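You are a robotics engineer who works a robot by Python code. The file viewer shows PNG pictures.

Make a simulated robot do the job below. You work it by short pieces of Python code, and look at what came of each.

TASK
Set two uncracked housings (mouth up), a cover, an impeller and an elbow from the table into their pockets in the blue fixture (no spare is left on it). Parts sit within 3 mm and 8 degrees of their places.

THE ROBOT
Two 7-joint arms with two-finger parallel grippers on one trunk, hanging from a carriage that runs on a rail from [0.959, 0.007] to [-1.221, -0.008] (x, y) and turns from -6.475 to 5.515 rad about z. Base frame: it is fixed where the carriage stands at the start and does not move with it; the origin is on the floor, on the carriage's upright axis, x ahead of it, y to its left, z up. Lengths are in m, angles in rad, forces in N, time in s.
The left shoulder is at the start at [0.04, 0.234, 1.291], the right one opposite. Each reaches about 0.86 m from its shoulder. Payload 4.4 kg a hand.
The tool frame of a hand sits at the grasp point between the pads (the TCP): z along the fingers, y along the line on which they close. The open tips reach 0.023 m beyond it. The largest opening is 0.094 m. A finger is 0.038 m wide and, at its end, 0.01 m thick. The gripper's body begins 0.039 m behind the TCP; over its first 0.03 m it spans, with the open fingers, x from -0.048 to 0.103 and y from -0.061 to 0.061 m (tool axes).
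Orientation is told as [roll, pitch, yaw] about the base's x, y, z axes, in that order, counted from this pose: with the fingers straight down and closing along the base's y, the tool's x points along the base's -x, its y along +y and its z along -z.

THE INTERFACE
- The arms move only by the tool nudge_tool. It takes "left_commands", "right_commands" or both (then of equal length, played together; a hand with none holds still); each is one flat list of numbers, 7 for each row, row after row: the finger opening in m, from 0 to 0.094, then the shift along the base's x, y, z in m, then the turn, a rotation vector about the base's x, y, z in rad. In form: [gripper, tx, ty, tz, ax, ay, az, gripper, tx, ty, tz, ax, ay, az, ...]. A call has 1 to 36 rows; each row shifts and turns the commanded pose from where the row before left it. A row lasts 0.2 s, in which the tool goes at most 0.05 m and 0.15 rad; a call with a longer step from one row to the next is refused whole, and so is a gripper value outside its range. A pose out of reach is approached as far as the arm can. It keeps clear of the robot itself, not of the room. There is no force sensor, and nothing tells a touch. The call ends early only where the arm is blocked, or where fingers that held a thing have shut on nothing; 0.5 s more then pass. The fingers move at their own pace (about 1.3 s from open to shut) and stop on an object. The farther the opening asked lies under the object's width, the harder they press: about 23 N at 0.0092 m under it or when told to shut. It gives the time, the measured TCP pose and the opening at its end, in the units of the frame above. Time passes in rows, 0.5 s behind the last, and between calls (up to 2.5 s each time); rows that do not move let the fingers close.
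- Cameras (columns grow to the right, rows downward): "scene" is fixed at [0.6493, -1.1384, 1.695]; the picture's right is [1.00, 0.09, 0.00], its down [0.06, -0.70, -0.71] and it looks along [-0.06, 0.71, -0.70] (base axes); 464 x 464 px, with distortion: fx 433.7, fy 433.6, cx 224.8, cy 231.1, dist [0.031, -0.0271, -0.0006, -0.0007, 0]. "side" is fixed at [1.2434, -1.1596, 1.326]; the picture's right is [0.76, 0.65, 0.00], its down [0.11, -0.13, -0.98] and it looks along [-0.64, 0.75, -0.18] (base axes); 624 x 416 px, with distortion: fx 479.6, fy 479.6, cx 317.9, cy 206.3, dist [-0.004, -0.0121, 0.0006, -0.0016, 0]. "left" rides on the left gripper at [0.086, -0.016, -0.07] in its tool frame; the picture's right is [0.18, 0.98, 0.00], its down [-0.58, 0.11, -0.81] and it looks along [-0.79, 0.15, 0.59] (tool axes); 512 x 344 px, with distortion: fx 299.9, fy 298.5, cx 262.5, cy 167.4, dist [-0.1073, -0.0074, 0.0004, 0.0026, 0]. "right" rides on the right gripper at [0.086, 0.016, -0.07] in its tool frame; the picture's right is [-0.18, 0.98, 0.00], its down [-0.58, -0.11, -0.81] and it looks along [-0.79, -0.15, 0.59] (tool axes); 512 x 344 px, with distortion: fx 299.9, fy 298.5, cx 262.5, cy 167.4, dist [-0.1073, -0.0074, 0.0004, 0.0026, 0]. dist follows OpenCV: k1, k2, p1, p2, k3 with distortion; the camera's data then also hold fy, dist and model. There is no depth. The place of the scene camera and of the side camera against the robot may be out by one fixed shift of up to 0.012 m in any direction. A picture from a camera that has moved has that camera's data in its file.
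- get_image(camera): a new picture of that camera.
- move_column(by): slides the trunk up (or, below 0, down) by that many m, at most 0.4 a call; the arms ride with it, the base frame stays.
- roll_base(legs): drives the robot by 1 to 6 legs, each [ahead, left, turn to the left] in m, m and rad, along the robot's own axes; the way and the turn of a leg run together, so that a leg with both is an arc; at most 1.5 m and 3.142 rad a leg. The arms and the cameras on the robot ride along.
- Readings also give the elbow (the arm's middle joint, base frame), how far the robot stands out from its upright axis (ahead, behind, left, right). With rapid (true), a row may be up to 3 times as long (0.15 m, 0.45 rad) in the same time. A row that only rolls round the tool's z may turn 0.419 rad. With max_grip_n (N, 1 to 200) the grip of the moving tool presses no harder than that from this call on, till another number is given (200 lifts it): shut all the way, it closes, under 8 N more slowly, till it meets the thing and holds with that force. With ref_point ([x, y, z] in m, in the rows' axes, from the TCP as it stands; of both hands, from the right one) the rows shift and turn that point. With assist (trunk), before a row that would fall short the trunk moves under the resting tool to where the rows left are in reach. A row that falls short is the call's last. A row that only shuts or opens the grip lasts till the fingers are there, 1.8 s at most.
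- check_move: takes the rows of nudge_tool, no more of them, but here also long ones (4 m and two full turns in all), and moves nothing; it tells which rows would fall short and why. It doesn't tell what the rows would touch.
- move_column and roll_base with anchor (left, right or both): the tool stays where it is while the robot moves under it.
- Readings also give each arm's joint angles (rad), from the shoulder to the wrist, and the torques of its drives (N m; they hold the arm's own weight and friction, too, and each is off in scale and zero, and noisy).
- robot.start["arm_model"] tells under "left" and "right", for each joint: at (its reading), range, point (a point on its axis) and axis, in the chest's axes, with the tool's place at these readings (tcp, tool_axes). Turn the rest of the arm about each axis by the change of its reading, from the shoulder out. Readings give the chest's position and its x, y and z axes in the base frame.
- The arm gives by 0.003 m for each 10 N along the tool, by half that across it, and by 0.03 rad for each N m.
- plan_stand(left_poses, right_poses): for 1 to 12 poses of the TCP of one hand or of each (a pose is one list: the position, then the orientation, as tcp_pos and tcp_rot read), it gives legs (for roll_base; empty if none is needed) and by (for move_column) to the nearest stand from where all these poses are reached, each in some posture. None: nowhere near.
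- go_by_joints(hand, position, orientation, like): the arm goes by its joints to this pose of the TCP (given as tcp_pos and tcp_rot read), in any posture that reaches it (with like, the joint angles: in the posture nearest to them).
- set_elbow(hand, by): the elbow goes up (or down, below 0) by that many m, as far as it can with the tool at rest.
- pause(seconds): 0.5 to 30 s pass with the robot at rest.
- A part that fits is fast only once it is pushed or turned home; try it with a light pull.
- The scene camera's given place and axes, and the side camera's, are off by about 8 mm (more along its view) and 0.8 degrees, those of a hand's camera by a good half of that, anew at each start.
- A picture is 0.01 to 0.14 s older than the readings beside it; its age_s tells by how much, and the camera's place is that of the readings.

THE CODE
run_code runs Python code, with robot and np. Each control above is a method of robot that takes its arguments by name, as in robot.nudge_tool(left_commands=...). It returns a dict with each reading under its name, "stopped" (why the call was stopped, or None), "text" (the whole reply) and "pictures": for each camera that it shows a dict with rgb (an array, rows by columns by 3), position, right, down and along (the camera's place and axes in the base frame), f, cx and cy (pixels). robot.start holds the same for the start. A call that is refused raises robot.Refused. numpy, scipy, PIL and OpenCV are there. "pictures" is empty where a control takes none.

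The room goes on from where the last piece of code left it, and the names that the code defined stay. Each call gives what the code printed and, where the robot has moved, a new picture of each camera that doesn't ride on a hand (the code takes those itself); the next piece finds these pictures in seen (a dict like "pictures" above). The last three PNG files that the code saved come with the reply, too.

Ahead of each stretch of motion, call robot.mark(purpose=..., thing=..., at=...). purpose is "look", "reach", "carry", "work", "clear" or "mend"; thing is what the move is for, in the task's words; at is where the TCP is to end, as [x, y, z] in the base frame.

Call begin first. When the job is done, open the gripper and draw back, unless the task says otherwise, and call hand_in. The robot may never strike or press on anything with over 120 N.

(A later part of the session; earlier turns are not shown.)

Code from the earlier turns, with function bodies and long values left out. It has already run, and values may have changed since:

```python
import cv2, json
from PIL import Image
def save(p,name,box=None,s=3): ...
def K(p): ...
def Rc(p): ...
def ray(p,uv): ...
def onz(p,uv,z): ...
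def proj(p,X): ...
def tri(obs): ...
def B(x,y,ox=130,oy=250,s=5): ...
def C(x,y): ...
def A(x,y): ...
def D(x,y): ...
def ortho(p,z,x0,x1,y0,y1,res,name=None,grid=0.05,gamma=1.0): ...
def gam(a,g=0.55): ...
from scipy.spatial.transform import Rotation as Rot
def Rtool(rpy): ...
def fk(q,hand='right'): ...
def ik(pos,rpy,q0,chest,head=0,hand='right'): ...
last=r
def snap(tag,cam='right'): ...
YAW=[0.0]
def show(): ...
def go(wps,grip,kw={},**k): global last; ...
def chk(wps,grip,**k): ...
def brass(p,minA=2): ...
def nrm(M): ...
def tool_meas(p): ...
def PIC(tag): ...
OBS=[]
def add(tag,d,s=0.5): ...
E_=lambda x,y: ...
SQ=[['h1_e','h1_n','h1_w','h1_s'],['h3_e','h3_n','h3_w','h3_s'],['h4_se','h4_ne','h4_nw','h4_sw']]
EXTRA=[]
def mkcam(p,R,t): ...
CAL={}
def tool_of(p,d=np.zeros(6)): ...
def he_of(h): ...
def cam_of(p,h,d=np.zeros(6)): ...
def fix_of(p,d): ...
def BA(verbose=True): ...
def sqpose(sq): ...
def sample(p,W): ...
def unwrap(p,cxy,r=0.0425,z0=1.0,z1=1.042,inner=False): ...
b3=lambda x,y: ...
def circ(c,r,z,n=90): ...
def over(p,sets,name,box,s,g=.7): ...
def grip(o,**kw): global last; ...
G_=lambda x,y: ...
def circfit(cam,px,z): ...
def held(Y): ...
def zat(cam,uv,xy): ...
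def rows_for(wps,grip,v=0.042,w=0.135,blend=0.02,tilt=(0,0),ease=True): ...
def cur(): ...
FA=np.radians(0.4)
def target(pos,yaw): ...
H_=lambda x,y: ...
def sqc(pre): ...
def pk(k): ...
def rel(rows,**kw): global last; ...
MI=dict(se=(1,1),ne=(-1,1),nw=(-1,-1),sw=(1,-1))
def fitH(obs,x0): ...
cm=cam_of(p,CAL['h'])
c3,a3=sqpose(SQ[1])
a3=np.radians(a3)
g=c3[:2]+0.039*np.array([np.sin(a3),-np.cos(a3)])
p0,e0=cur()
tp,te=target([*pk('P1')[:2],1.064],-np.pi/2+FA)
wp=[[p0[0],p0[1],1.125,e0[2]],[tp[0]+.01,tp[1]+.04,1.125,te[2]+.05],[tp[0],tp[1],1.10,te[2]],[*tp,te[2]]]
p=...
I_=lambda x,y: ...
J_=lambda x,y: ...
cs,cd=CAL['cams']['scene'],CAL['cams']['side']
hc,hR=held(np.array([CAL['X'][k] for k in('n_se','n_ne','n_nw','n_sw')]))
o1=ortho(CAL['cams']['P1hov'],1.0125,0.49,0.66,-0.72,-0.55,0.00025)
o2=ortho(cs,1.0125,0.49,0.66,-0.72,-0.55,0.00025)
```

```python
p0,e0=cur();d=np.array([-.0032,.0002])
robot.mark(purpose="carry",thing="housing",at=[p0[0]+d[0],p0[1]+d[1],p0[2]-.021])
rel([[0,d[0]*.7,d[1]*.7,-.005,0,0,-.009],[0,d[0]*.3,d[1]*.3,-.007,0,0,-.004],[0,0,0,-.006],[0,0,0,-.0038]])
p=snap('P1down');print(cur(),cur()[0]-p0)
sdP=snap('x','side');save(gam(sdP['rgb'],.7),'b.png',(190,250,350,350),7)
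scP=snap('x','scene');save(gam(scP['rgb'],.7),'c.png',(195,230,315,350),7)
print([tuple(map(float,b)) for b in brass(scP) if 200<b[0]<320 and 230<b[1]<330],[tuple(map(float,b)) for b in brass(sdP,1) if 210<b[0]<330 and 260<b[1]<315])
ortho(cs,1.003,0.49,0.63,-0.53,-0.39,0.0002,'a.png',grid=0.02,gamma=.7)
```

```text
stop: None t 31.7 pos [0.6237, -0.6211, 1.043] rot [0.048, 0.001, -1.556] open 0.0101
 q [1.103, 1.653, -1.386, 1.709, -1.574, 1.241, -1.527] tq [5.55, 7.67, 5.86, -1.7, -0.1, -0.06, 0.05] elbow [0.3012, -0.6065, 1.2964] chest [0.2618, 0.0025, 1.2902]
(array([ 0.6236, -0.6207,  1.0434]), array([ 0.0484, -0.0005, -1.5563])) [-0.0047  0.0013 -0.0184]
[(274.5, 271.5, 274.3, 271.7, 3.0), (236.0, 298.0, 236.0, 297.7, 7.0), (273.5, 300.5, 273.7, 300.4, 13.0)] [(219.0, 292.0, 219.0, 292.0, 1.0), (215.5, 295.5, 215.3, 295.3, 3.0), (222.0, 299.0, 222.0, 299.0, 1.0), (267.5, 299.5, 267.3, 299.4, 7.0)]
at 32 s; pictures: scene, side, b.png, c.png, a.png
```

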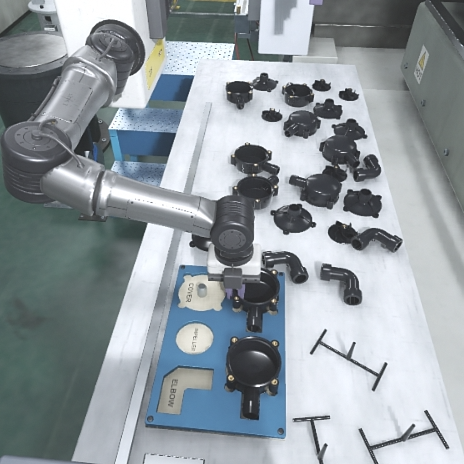

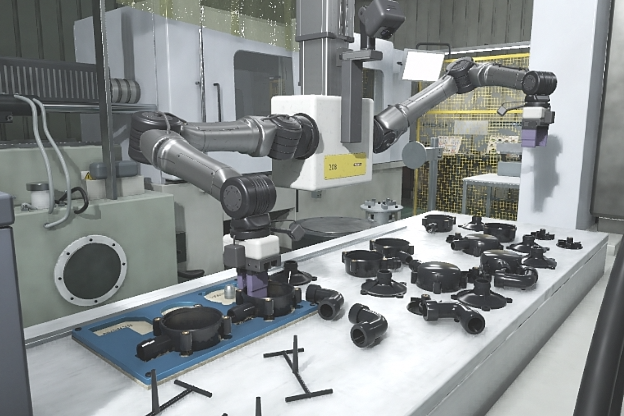

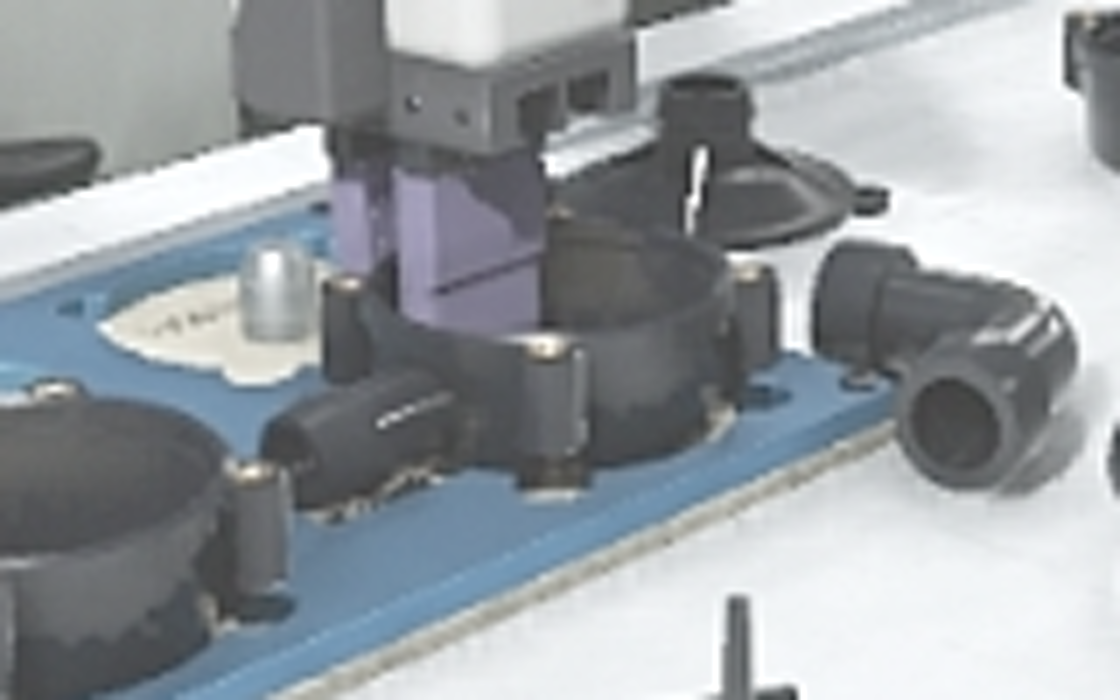

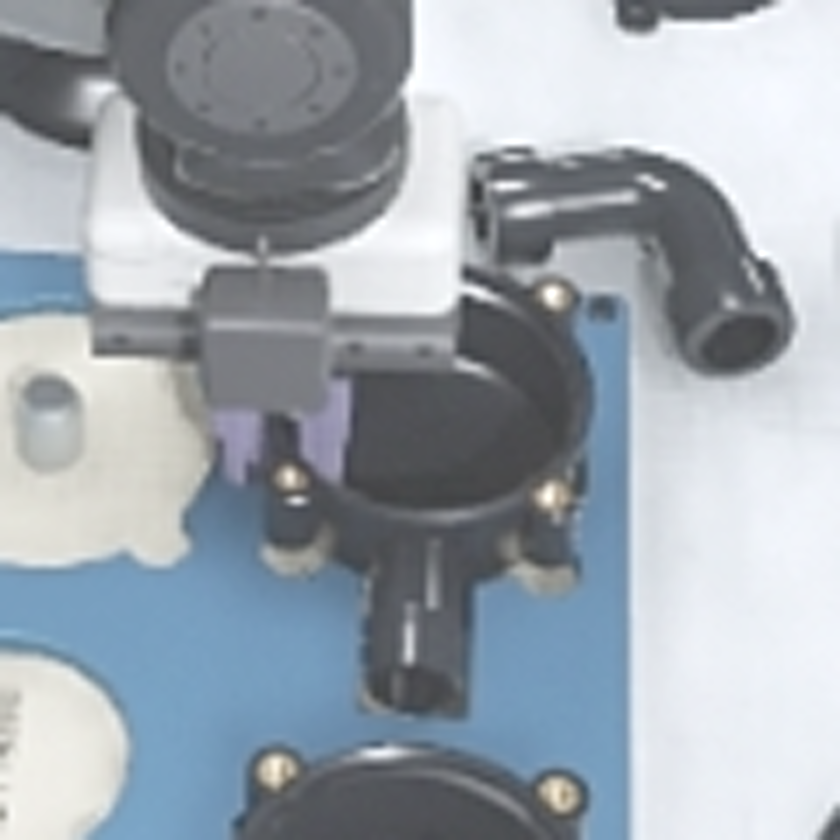

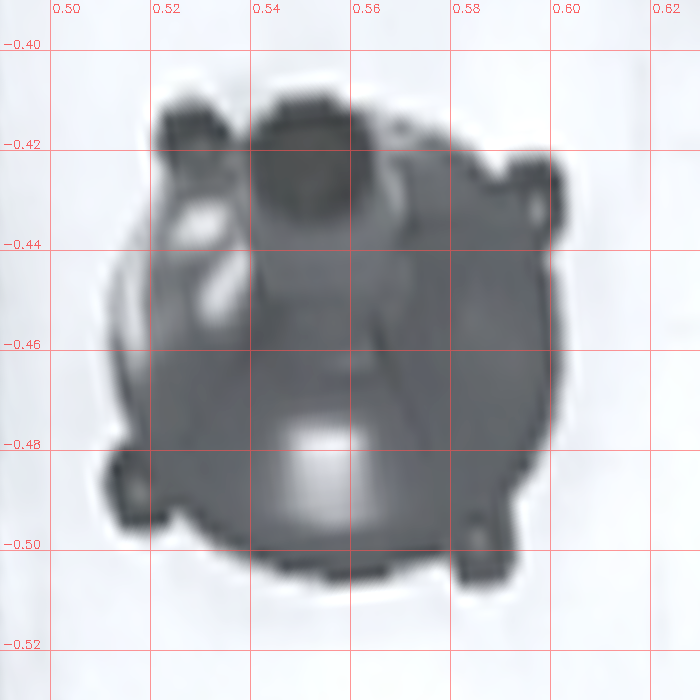

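```python
x=fitH([(cs,'ne',J_(554,294),.4),(cs,'sw',J_(290,476),.4),(cs,'se',J_(552,495),.4),(cd,'ne',I_(748,273),.5),(cd,'sw',I_(345,285),.5),(cd,'se',I_(545,347),.5)],[.66,-.62,1.04,0,0,-1.57]);print('pocket',pk('P1'))
x_=fitH([(cs,'ne',J_(577,251),.4),(cs,'sw',J_(313,434),.4),(cs,'se',J_(580,453),.4),(cd,'ne',I_(763,202),.5),(cd,'sw',I_(357,214),.5),(cd,'se',I_(561,270),.5)],[.66,-.62,1.04,0,0,-1.57])
save(gam(p['rgb'],.6),'a.png',(0,0,512,230),3)
ortho(cs,1.0125,0.605,0.725,-0.715,-0.565,0.00015,'b.png',grid=0.01)
```

```text
centre [ 0.6628 -0.6213  1.0443] deg [  0.9159  -0.4031 -89.4816] maxres 0.49
pocket [ 0.665  -0.622   1.0125]
centre [ 0.6681 -0.6217  1.0637] deg [  0.943   -0.7254 -88.9883] maxres 0.72
at 32 s; pictures: a.png, b.png
```

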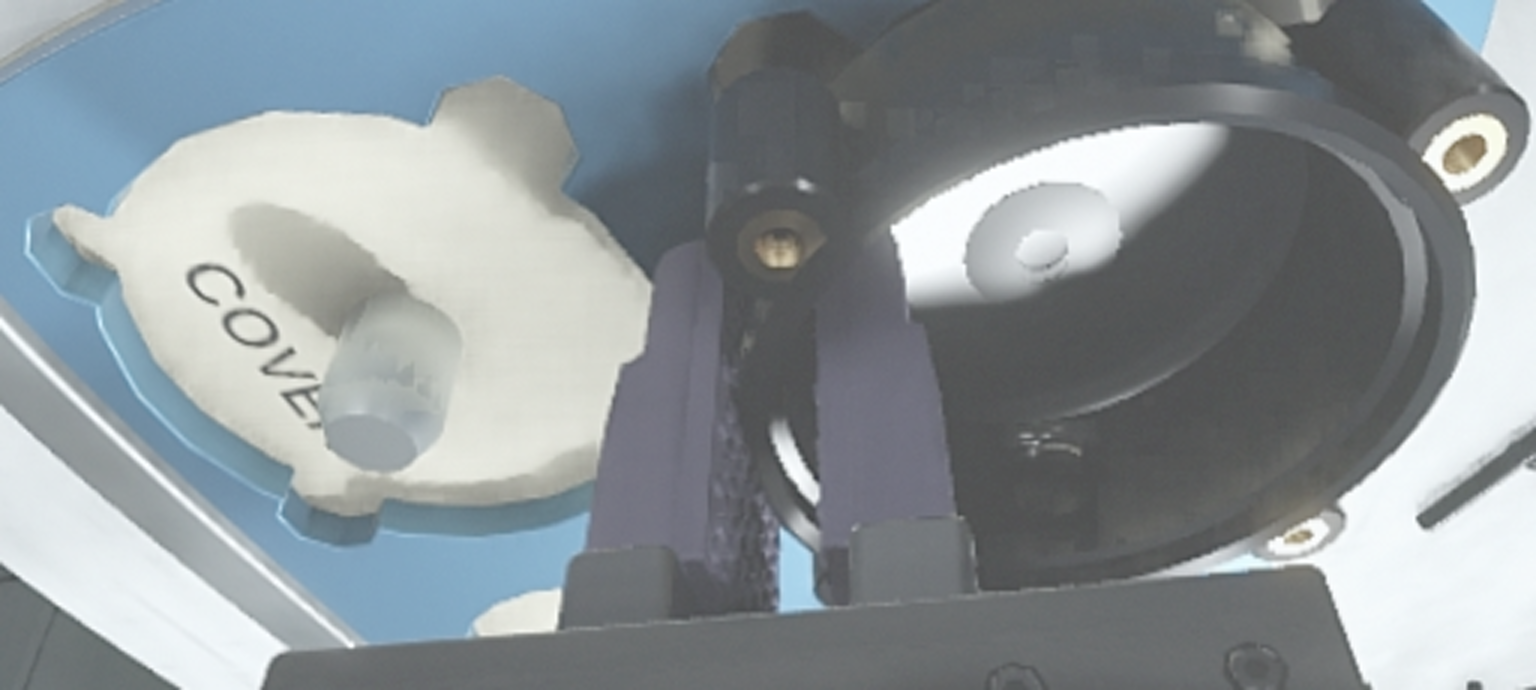

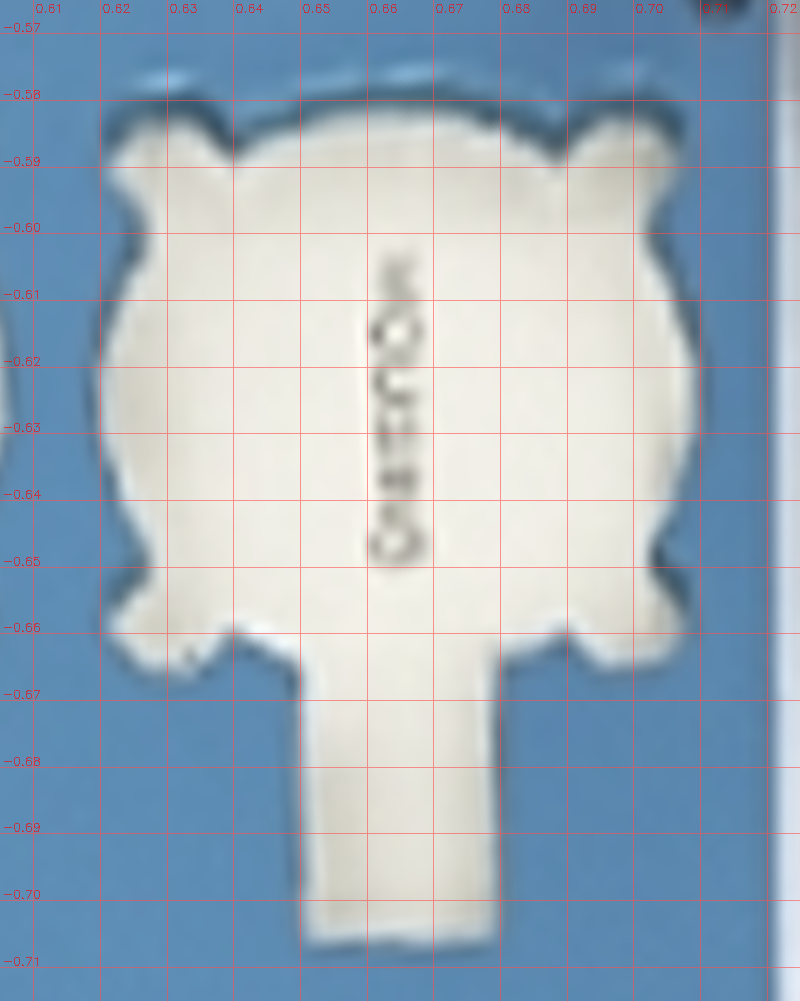

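```python
p0,e0=cur()
robot.mark(purpose="carry",thing="housing",at=[p0[0]+.0017,p0[1]-.001,p0[2]])
rel([[0,.0016,-.0006,.0022]])
p=snap('P1down2');print(cur(),cur()[0]-p0)
def refine(p,uv,r=3):
    a=p['rgb'].astype(float);uv=np.array(uv,float)
    for it in range(4):
        y,x=np.mgrid[int(uv[1])-6:int(uv[1])+7,int(uv[0])-6:int(uv[0])+7]
        w=np.clip(a[y,x,0]-a[y,x,2]+2,0,None)*(np.hypot(x-uv[0],y-uv[1])<r)
        if w.sum()<5:return None
        uv=np.array([(w*x).sum(),(w*y).sum()])/w.sum()
    return uv
def autoH(x0,keys=('se','ne','nw','sw')):
    s_,d_=snap('x','scene'),snap('x','side');obs=[];R=Rot.from_euler('xyz',x0[3:]).as_matrix()
    for c,im,sg in((CAL['cams']['scene'],s_,.4),(CAL['cams']['side'],d_,.6)):
        for k in keys:
            uv=refine(im,proj(c,x0[:3]+R@np.r_[MI[k],0]*.03465)[0],3.5)
            if uv is not None: obs.append((c,k,uv,sg))
    print(len(obs),end=' ');return fitH(obs,x0)
x=autoH(x,('se','ne','sw'))
```

```text
stop: None t 32.1 pos [0.6238, -0.6211, 1.043] rot [0.046, -0.001, -1.558] open 0.0101
 q [1.105, 1.651, -1.384, 1.707, -1.574, 1.244, -1.525] tq [8.29, 7.66, 7.0, -1.41, -0.12, 0.04, 0.07] elbow [0.3018, -0.6069, 1.2942] chest [0.2616, 0.0027, 1.29]
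(array([ 0.6237, -0.6207,  1.0434]), array([ 0.0462, -0.0019, -1.5574])) [ 0.0001 -0.      0.0001]
6 centre [ 0.6628 -0.6217  1.0443] deg [  0.6539  -0.1712 -89.1727] maxres 1.08
at 32 s; pictures: scene, side
```

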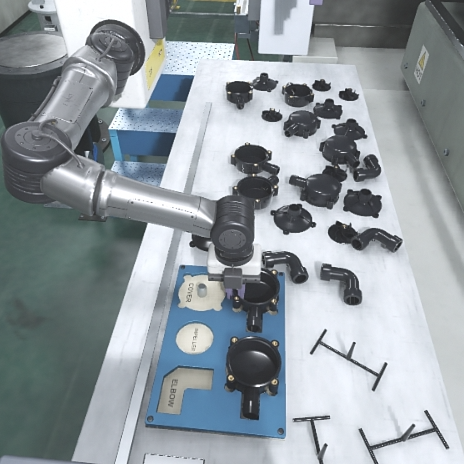

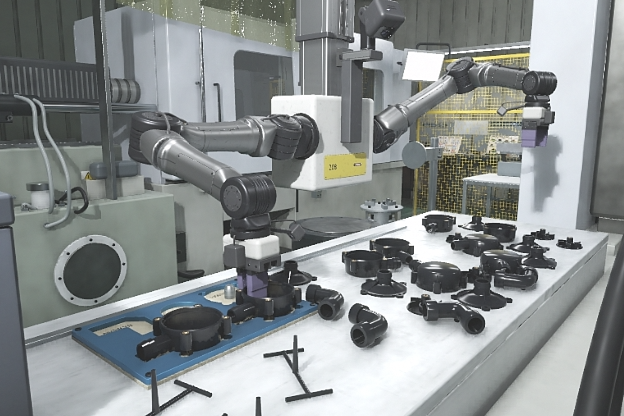

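```python
rel([[0,.0014,-.0005,.0014]])
p=snap('P1down3');print(cur(),cur()[0]-p0)
x=autoH(x,('se','ne','sw'))
```

```text
stop: None t 32.7 pos [0.6266, -0.6221, 1.0429] rot [0.047, -0.004, -1.558] open 0.0101
 q [1.105, 1.644, -1.379, 1.7, -1.578, 1.251, -1.525] tq [9.95, 7.68, 8.34, -1.11, 0.0, 0.03, 0.04] elbow [0.3031, -0.6067, 1.2947] chest [0.2616, 0.0028, 1.2899]
(array([ 0.6269, -0.621 ,  1.043 ]), array([ 0.0453, -0.0045, -1.5573])) [ 0.0033 -0.0003 -0.0004]
6 centre [ 0.665  -0.6223  1.0445] deg [  0.5438  -0.3268 -89.2088] maxres 1.32
at 33 s; pictures: scene, side
```

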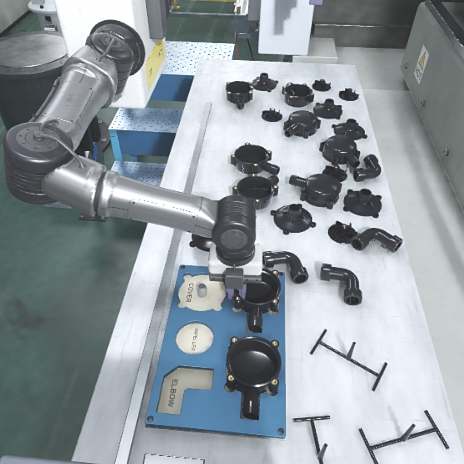

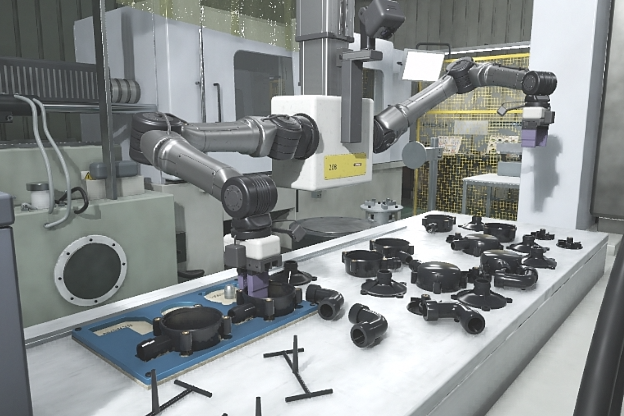

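```python
p0,e0=cur()
robot.mark(purpose="clear",thing="housing",at=[p0[0],p0[1],1.10])
grip(0.036)
ac=np.radians(-99)
wp=[[p0[0],p0[1],1.11,e0[2]],[0.56,-0.436,1.088,ac]]
robot.mark(purpose="reach",thing="cover",at=[.557,-.456,1.047])
go(wp,[0.036,0.06],blend=0.016,v=0.035)
p=snap('Cpre');save(gam(p['rgb'],.65),'a.png',(0,0,512,230),3);print(cur())
x=autoH(x)
sdP=snap('x','side');save(gam(sdP['rgb'],.7),'b.png',(240,220,340,310),10)
```

```text
stop: None t 33.4 pos [0.6266, -0.622, 1.0429] rot [0.047, -0.004, -1.558] open 0.0361
 q [1.105, 1.644, -1.379, 1.7, -1.578, 1.251, -1.525] tq [9.44, 8.1, 7.65, -0.89, 0.09, 0.01, 0.07] elbow [0.3054, -0.6083, 1.2946] chest [0.2616, 0.0028, 1.29]
stop: None t 35.9 pos [0.5601, -0.4358, 1.0878] rot [-0.003, 0.0, -1.728] open 0.06
 q [1.203, 1.693, -1.374, 2.346, -1.656, 1.424, -0.754] tq [7.41, 4.65, 6.77, -0.31, 0.16, 0.12, 0.02] elbow [0.2869, -0.6098, 1.301] chest [0.2616, 0.0027, 1.2903]
(array([ 0.5601, -0.4356,  1.0874]), array([-0.0025, -0.0017, -1.7271]))
8 centre [ 0.6656 -0.622   1.0439] deg [ -0.0341   0.2682 -89.3931] maxres 0.62
at 36 s; pictures: scene, side, a.png, b.png
```

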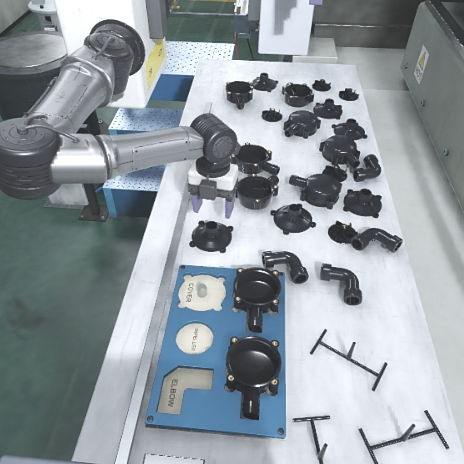

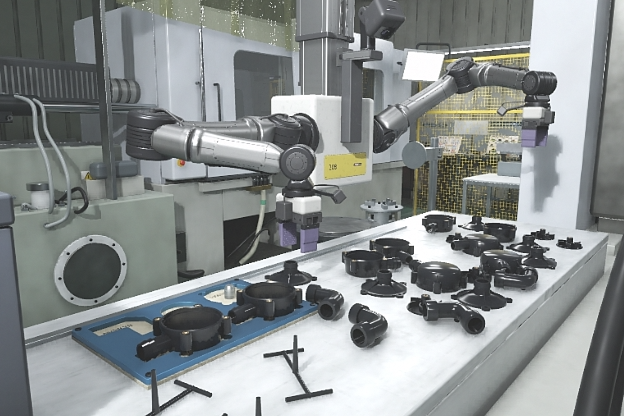

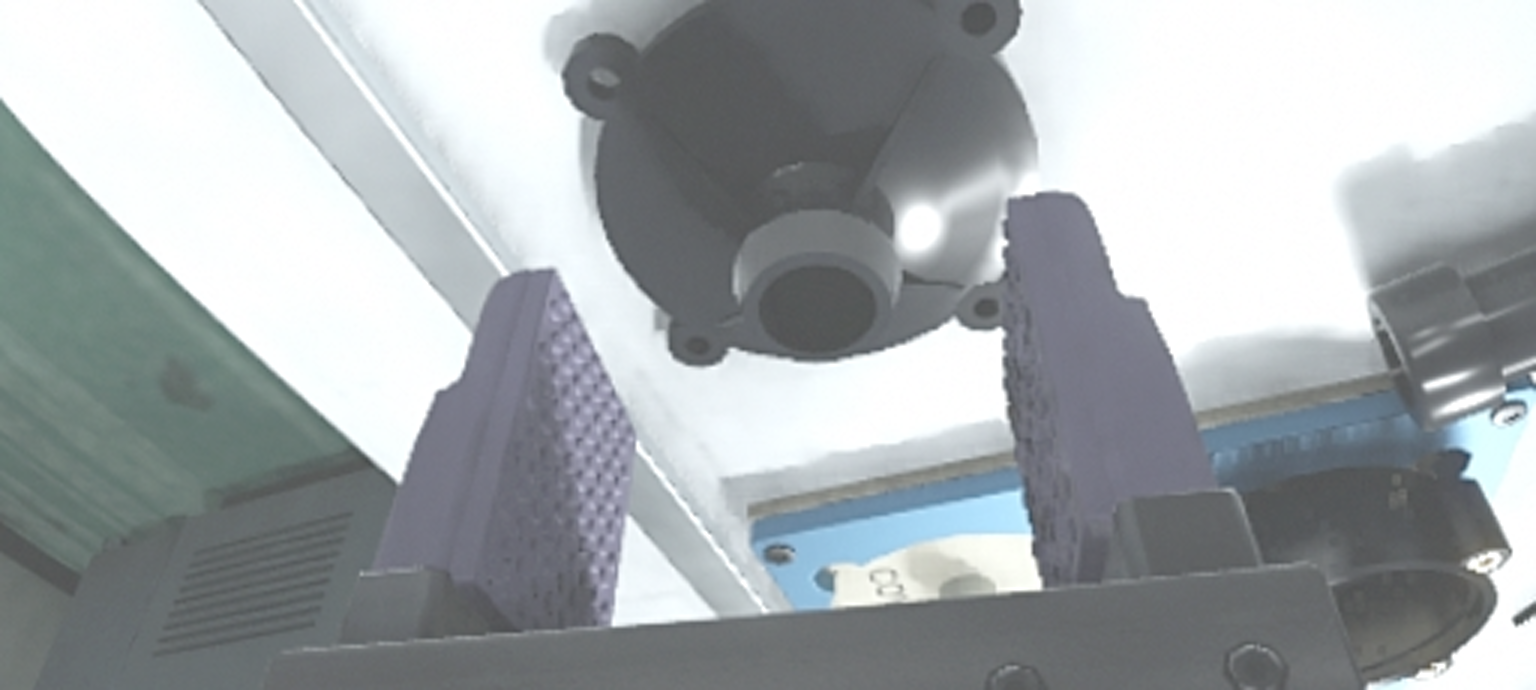

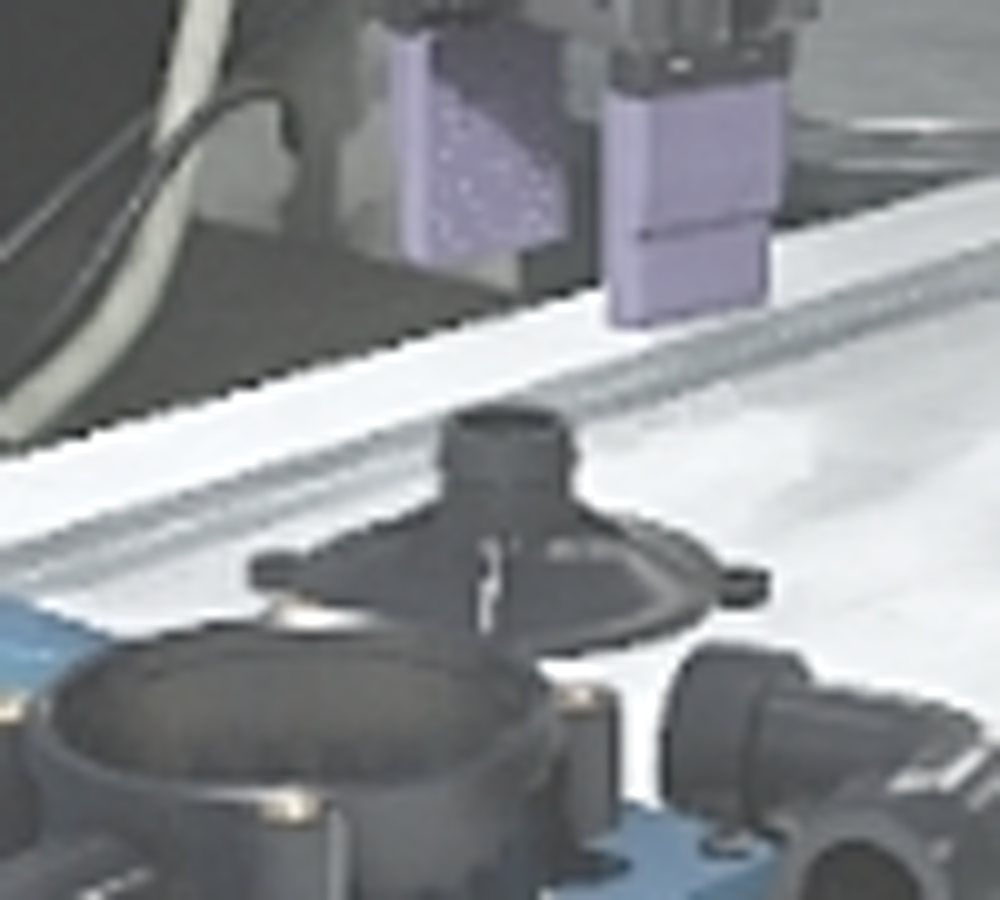

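```python
cm=cam_of(p,CAL['h'])
ears=[b3(986,307),b3(978,17),b3(603,80),b3(695,345)]
for z in(1.002,1.004,1.006,1.008):
    Y=onz(cm,ears,z);c=Y.mean(0);v=((Y[:,0]-c[0]+1j*(Y[:,1]-c[1]))/1j**np.arange(4));print(z,c,np.abs(v),np.degrees(np.angle(v.mean()))-45)
bore=[b3(*q) for q in[(759,312),(775,279),(815,265),(858,273),(876,300),(862,331),(820,348),(775,338)]]
for z in(1.035,1.037,1.039):print(z,circfit(cm,bore,z))
print(proj(cm,CAL['X']['s_farL']),b3(778,551),proj(cm,CAL['X']['s_farR']),b3(1510,413))
L_=lambda x,y:B(x,y,240,220,10)
print([round(zat(cd,L_(508,y),(.557,-.457)),4) for y in(418,465,497)],zat(cd,L_(745,574),(.597,-.428)))
save(gam(p['rgb'],.55),'a.png',(180,0,355,130),7)
```

```text
1.002 [ 0.5563 -0.4578  1.002 ] [0.0493 0.0492 0.0492 0.0496] -99.26140602883906
1.004 [ 0.5567 -0.4564  1.004 ] [0.0487 0.0486 0.0486 0.049 ] -99.26140602883908
1.006 [ 0.5571 -0.4551  1.006 ] [0.0481 0.0479 0.048  0.0484] -99.26140602883906
1.008 [ 0.5575 -0.4537  1.008 ] [0.0474 0.0473 0.0474 0.0478] -99.26140602883905
1.035 (array([ 0.5565, -0.4575,  0.0106]), np.float64(0.00044678799634799427))
1.037 (array([ 0.557 , -0.4558,  0.0104]), np.float64(0.00043975959444946325))
1.039 (array([ 0.5576, -0.4541,  0.0103]), np.float64(0.00043273119256052525))
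[[259.7943 184.0954]] (259.0, 183.33333333333334) [[503.45   136.5582]] (503.0, 137.33333333333334)
[np.float64(1.0364), np.float64(1.0261), np.float64(1.019)] 1.003643015303767
at 36 s; pictures: a.png
```

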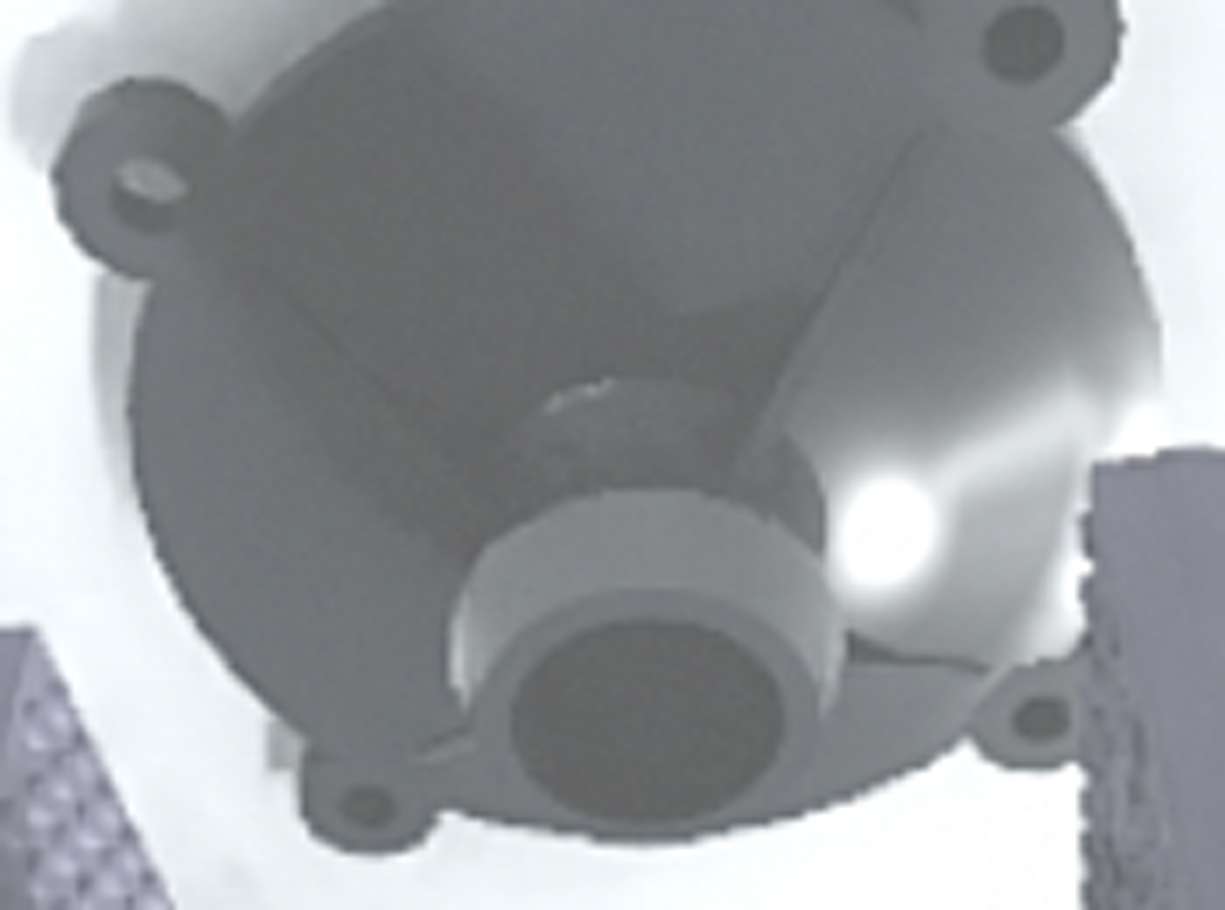

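```python
ac=np.radians(-99.3)
robot.mark(purpose="reach",thing="cover",at=[.5566,-.4569,1.0445])
go([[.5566,-.4569,1.068,ac],[.5566,-.4569,1.0445,ac]],0.05,blend=0.008,v=0.022)
p=snap('Cat');print(cur())
p0,e0=cur()
if np.hypot(p0[0]-.5566,p0[1]+.4569)<.003 and abs(p0[2]-1.0445)<.0025:
    grip(0.0)
p=snap('Cgrip');print(cur());save(gam(p['rgb'],.55),'a.png',(0,0,512,230),3);save(gam(PIC('Cat')['rgb'],.55),'c.png',(0,0,512,230),3)
sdP=snap('x','side');save(gam(sdP['rgb'],.7),'b.png',(240,220,340,310),10)
```

```text
stop: None t 37.4 pos [0.5588, -0.4568, 1.047] rot [0.003, 0.007, -1.736] open 0.05
 q [1.126, 1.709, -1.449, 2.279, -1.731, 1.285, -0.812] tq [6.31, 5.92, 6.34, 0.26, 0.15, 0.02, -0.04] elbow [0.2811, -0.6071, 1.3014] chest [0.2616, 0.0028, 1.2903]
(array([ 0.5586, -0.457 ,  1.0459]), array([ 0.0024,  0.0072, -1.7358]))
stop: None t 38.3 pos [0.5566, -0.4564, 1.0466] rot [0.005, 0.005, -1.736] open 0.0297
 q [1.126, 1.71, -1.449, 2.281, -1.733, 1.283, -0.812] tq [6.41, 6.3, 6.92, 0.25, 0.07, 0.07, 0.03] elbow [0.2811, -0.6071, 1.3014] chest [0.2616, 0.0027, 1.2903]
(array([ 0.5571, -0.4565,  1.046 ]), array([ 0.0036,  0.0065, -1.7345]))
at 38 s; pictures: scene, side, a.png, c.png, b.png
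```

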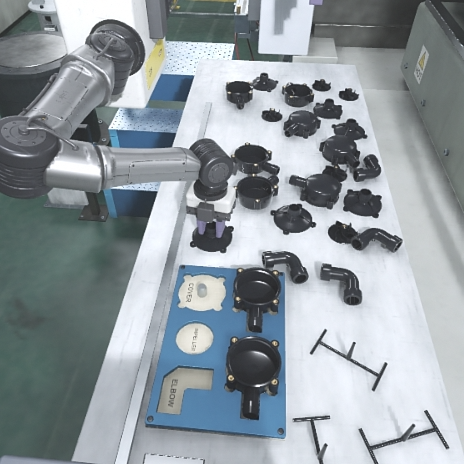

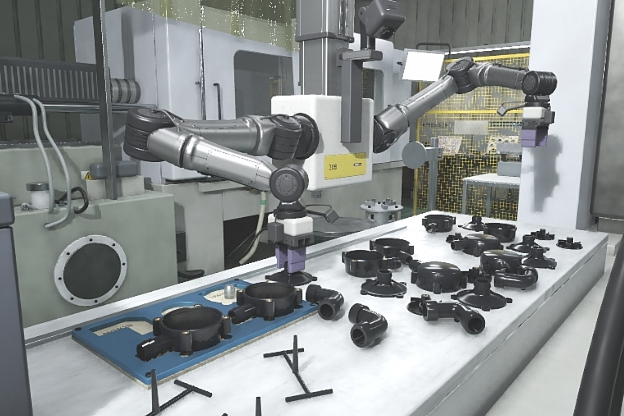

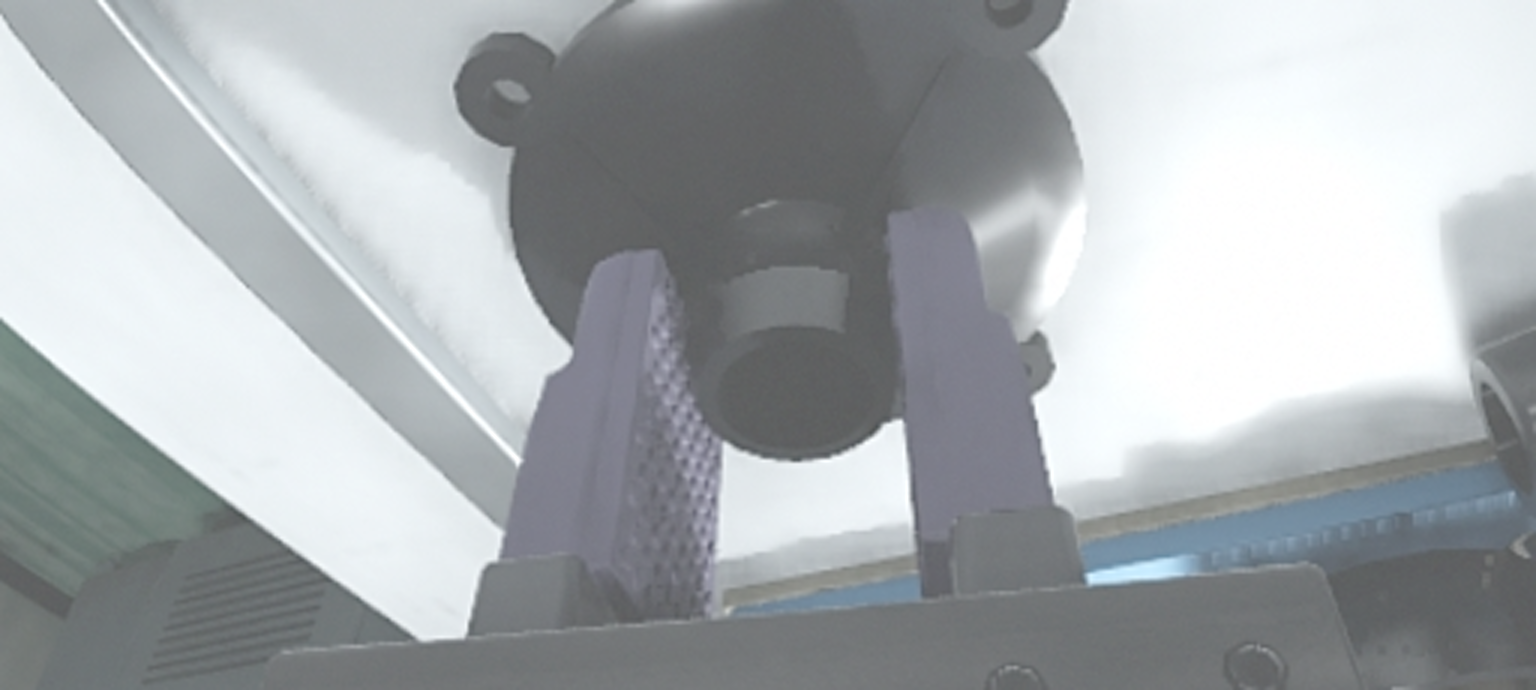

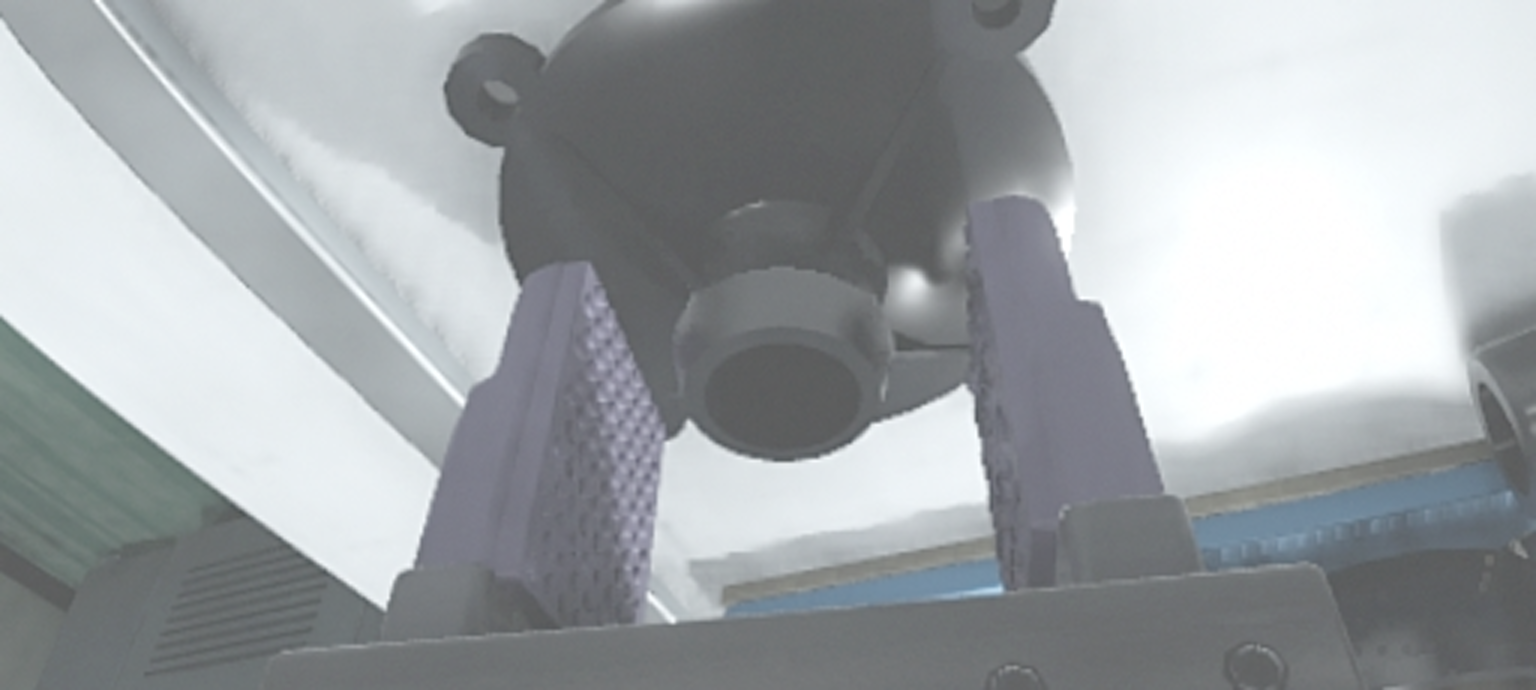

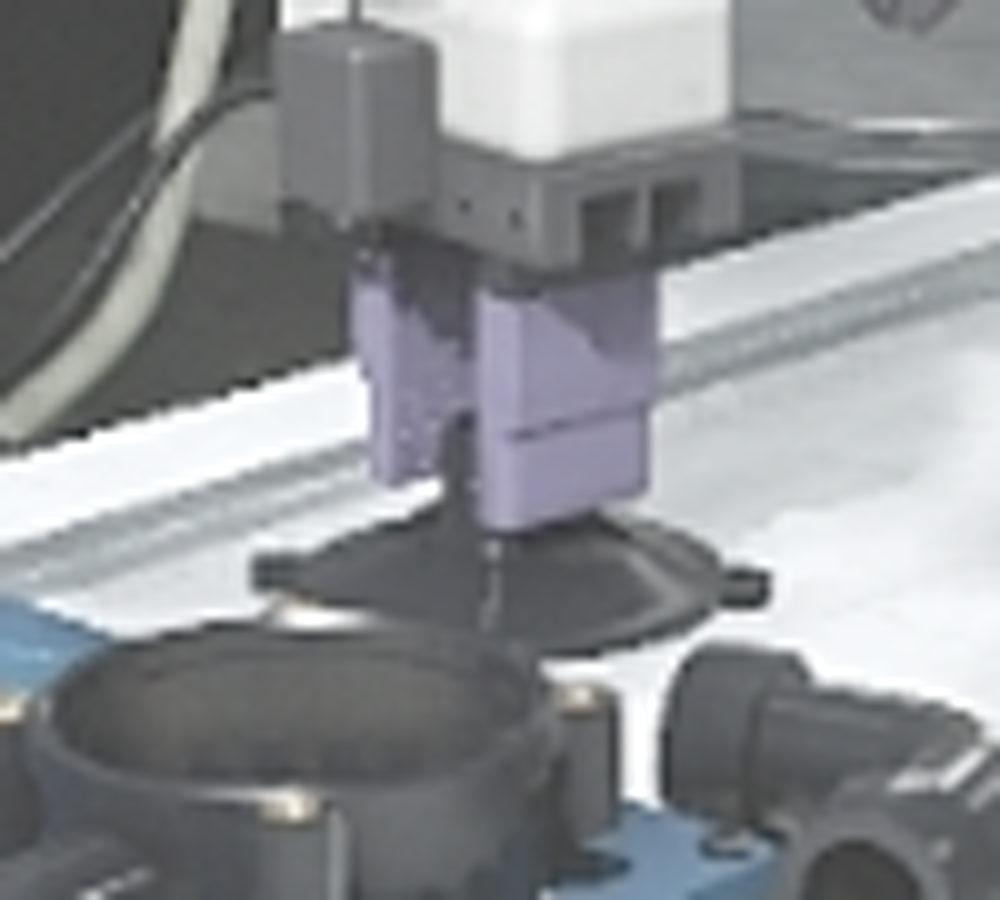

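```python
p0,e0=cur();ay=-np.pi/2+FA
CP=np.array([.5583,-.6224])
robot.mark(purpose="carry",thing="cover",at=[CP[0],CP[1],1.052])
go([[p0[0],p0[1],1.105,e0[2]],[CP[0],CP[1],1.105,ay],[CP[0],CP[1],1.069,ay]],0.0,blend=0.012,v=0.032)
p=snap('Chov');print(cur());save(gam(p['rgb'],.55),'a.png',(0,0,512,230),3)
sdP=snap('x','side');save(gam(sdP['rgb'],.7),'b.png',(175,235,285,325),10)
scP=snap('x','scene');save(gam(scP['rgb'],.7),'c.png',(150,235,250,335),9)
```

```text
stop: None t 40.8 pos [0.5564, -0.6225, 1.0711] rot [-0.003, -0.001, -1.57] open 0.0297
 q [1.223, 1.82, -1.48, 1.857, -1.557, 1.312, -1.536] tq [4.83, 6.07, 7.53, -1.4, 0.16, -0.02, 0.01] elbow [0.2399, -0.602, 1.3144] chest [0.2606, 0.0029, 1.2904]
(array([ 0.5566, -0.6221,  1.0702]), array([-0.0021, -0.0005, -1.5684]))
at 41 s; pictures: scene, side, a.png, b.png, c.png
```

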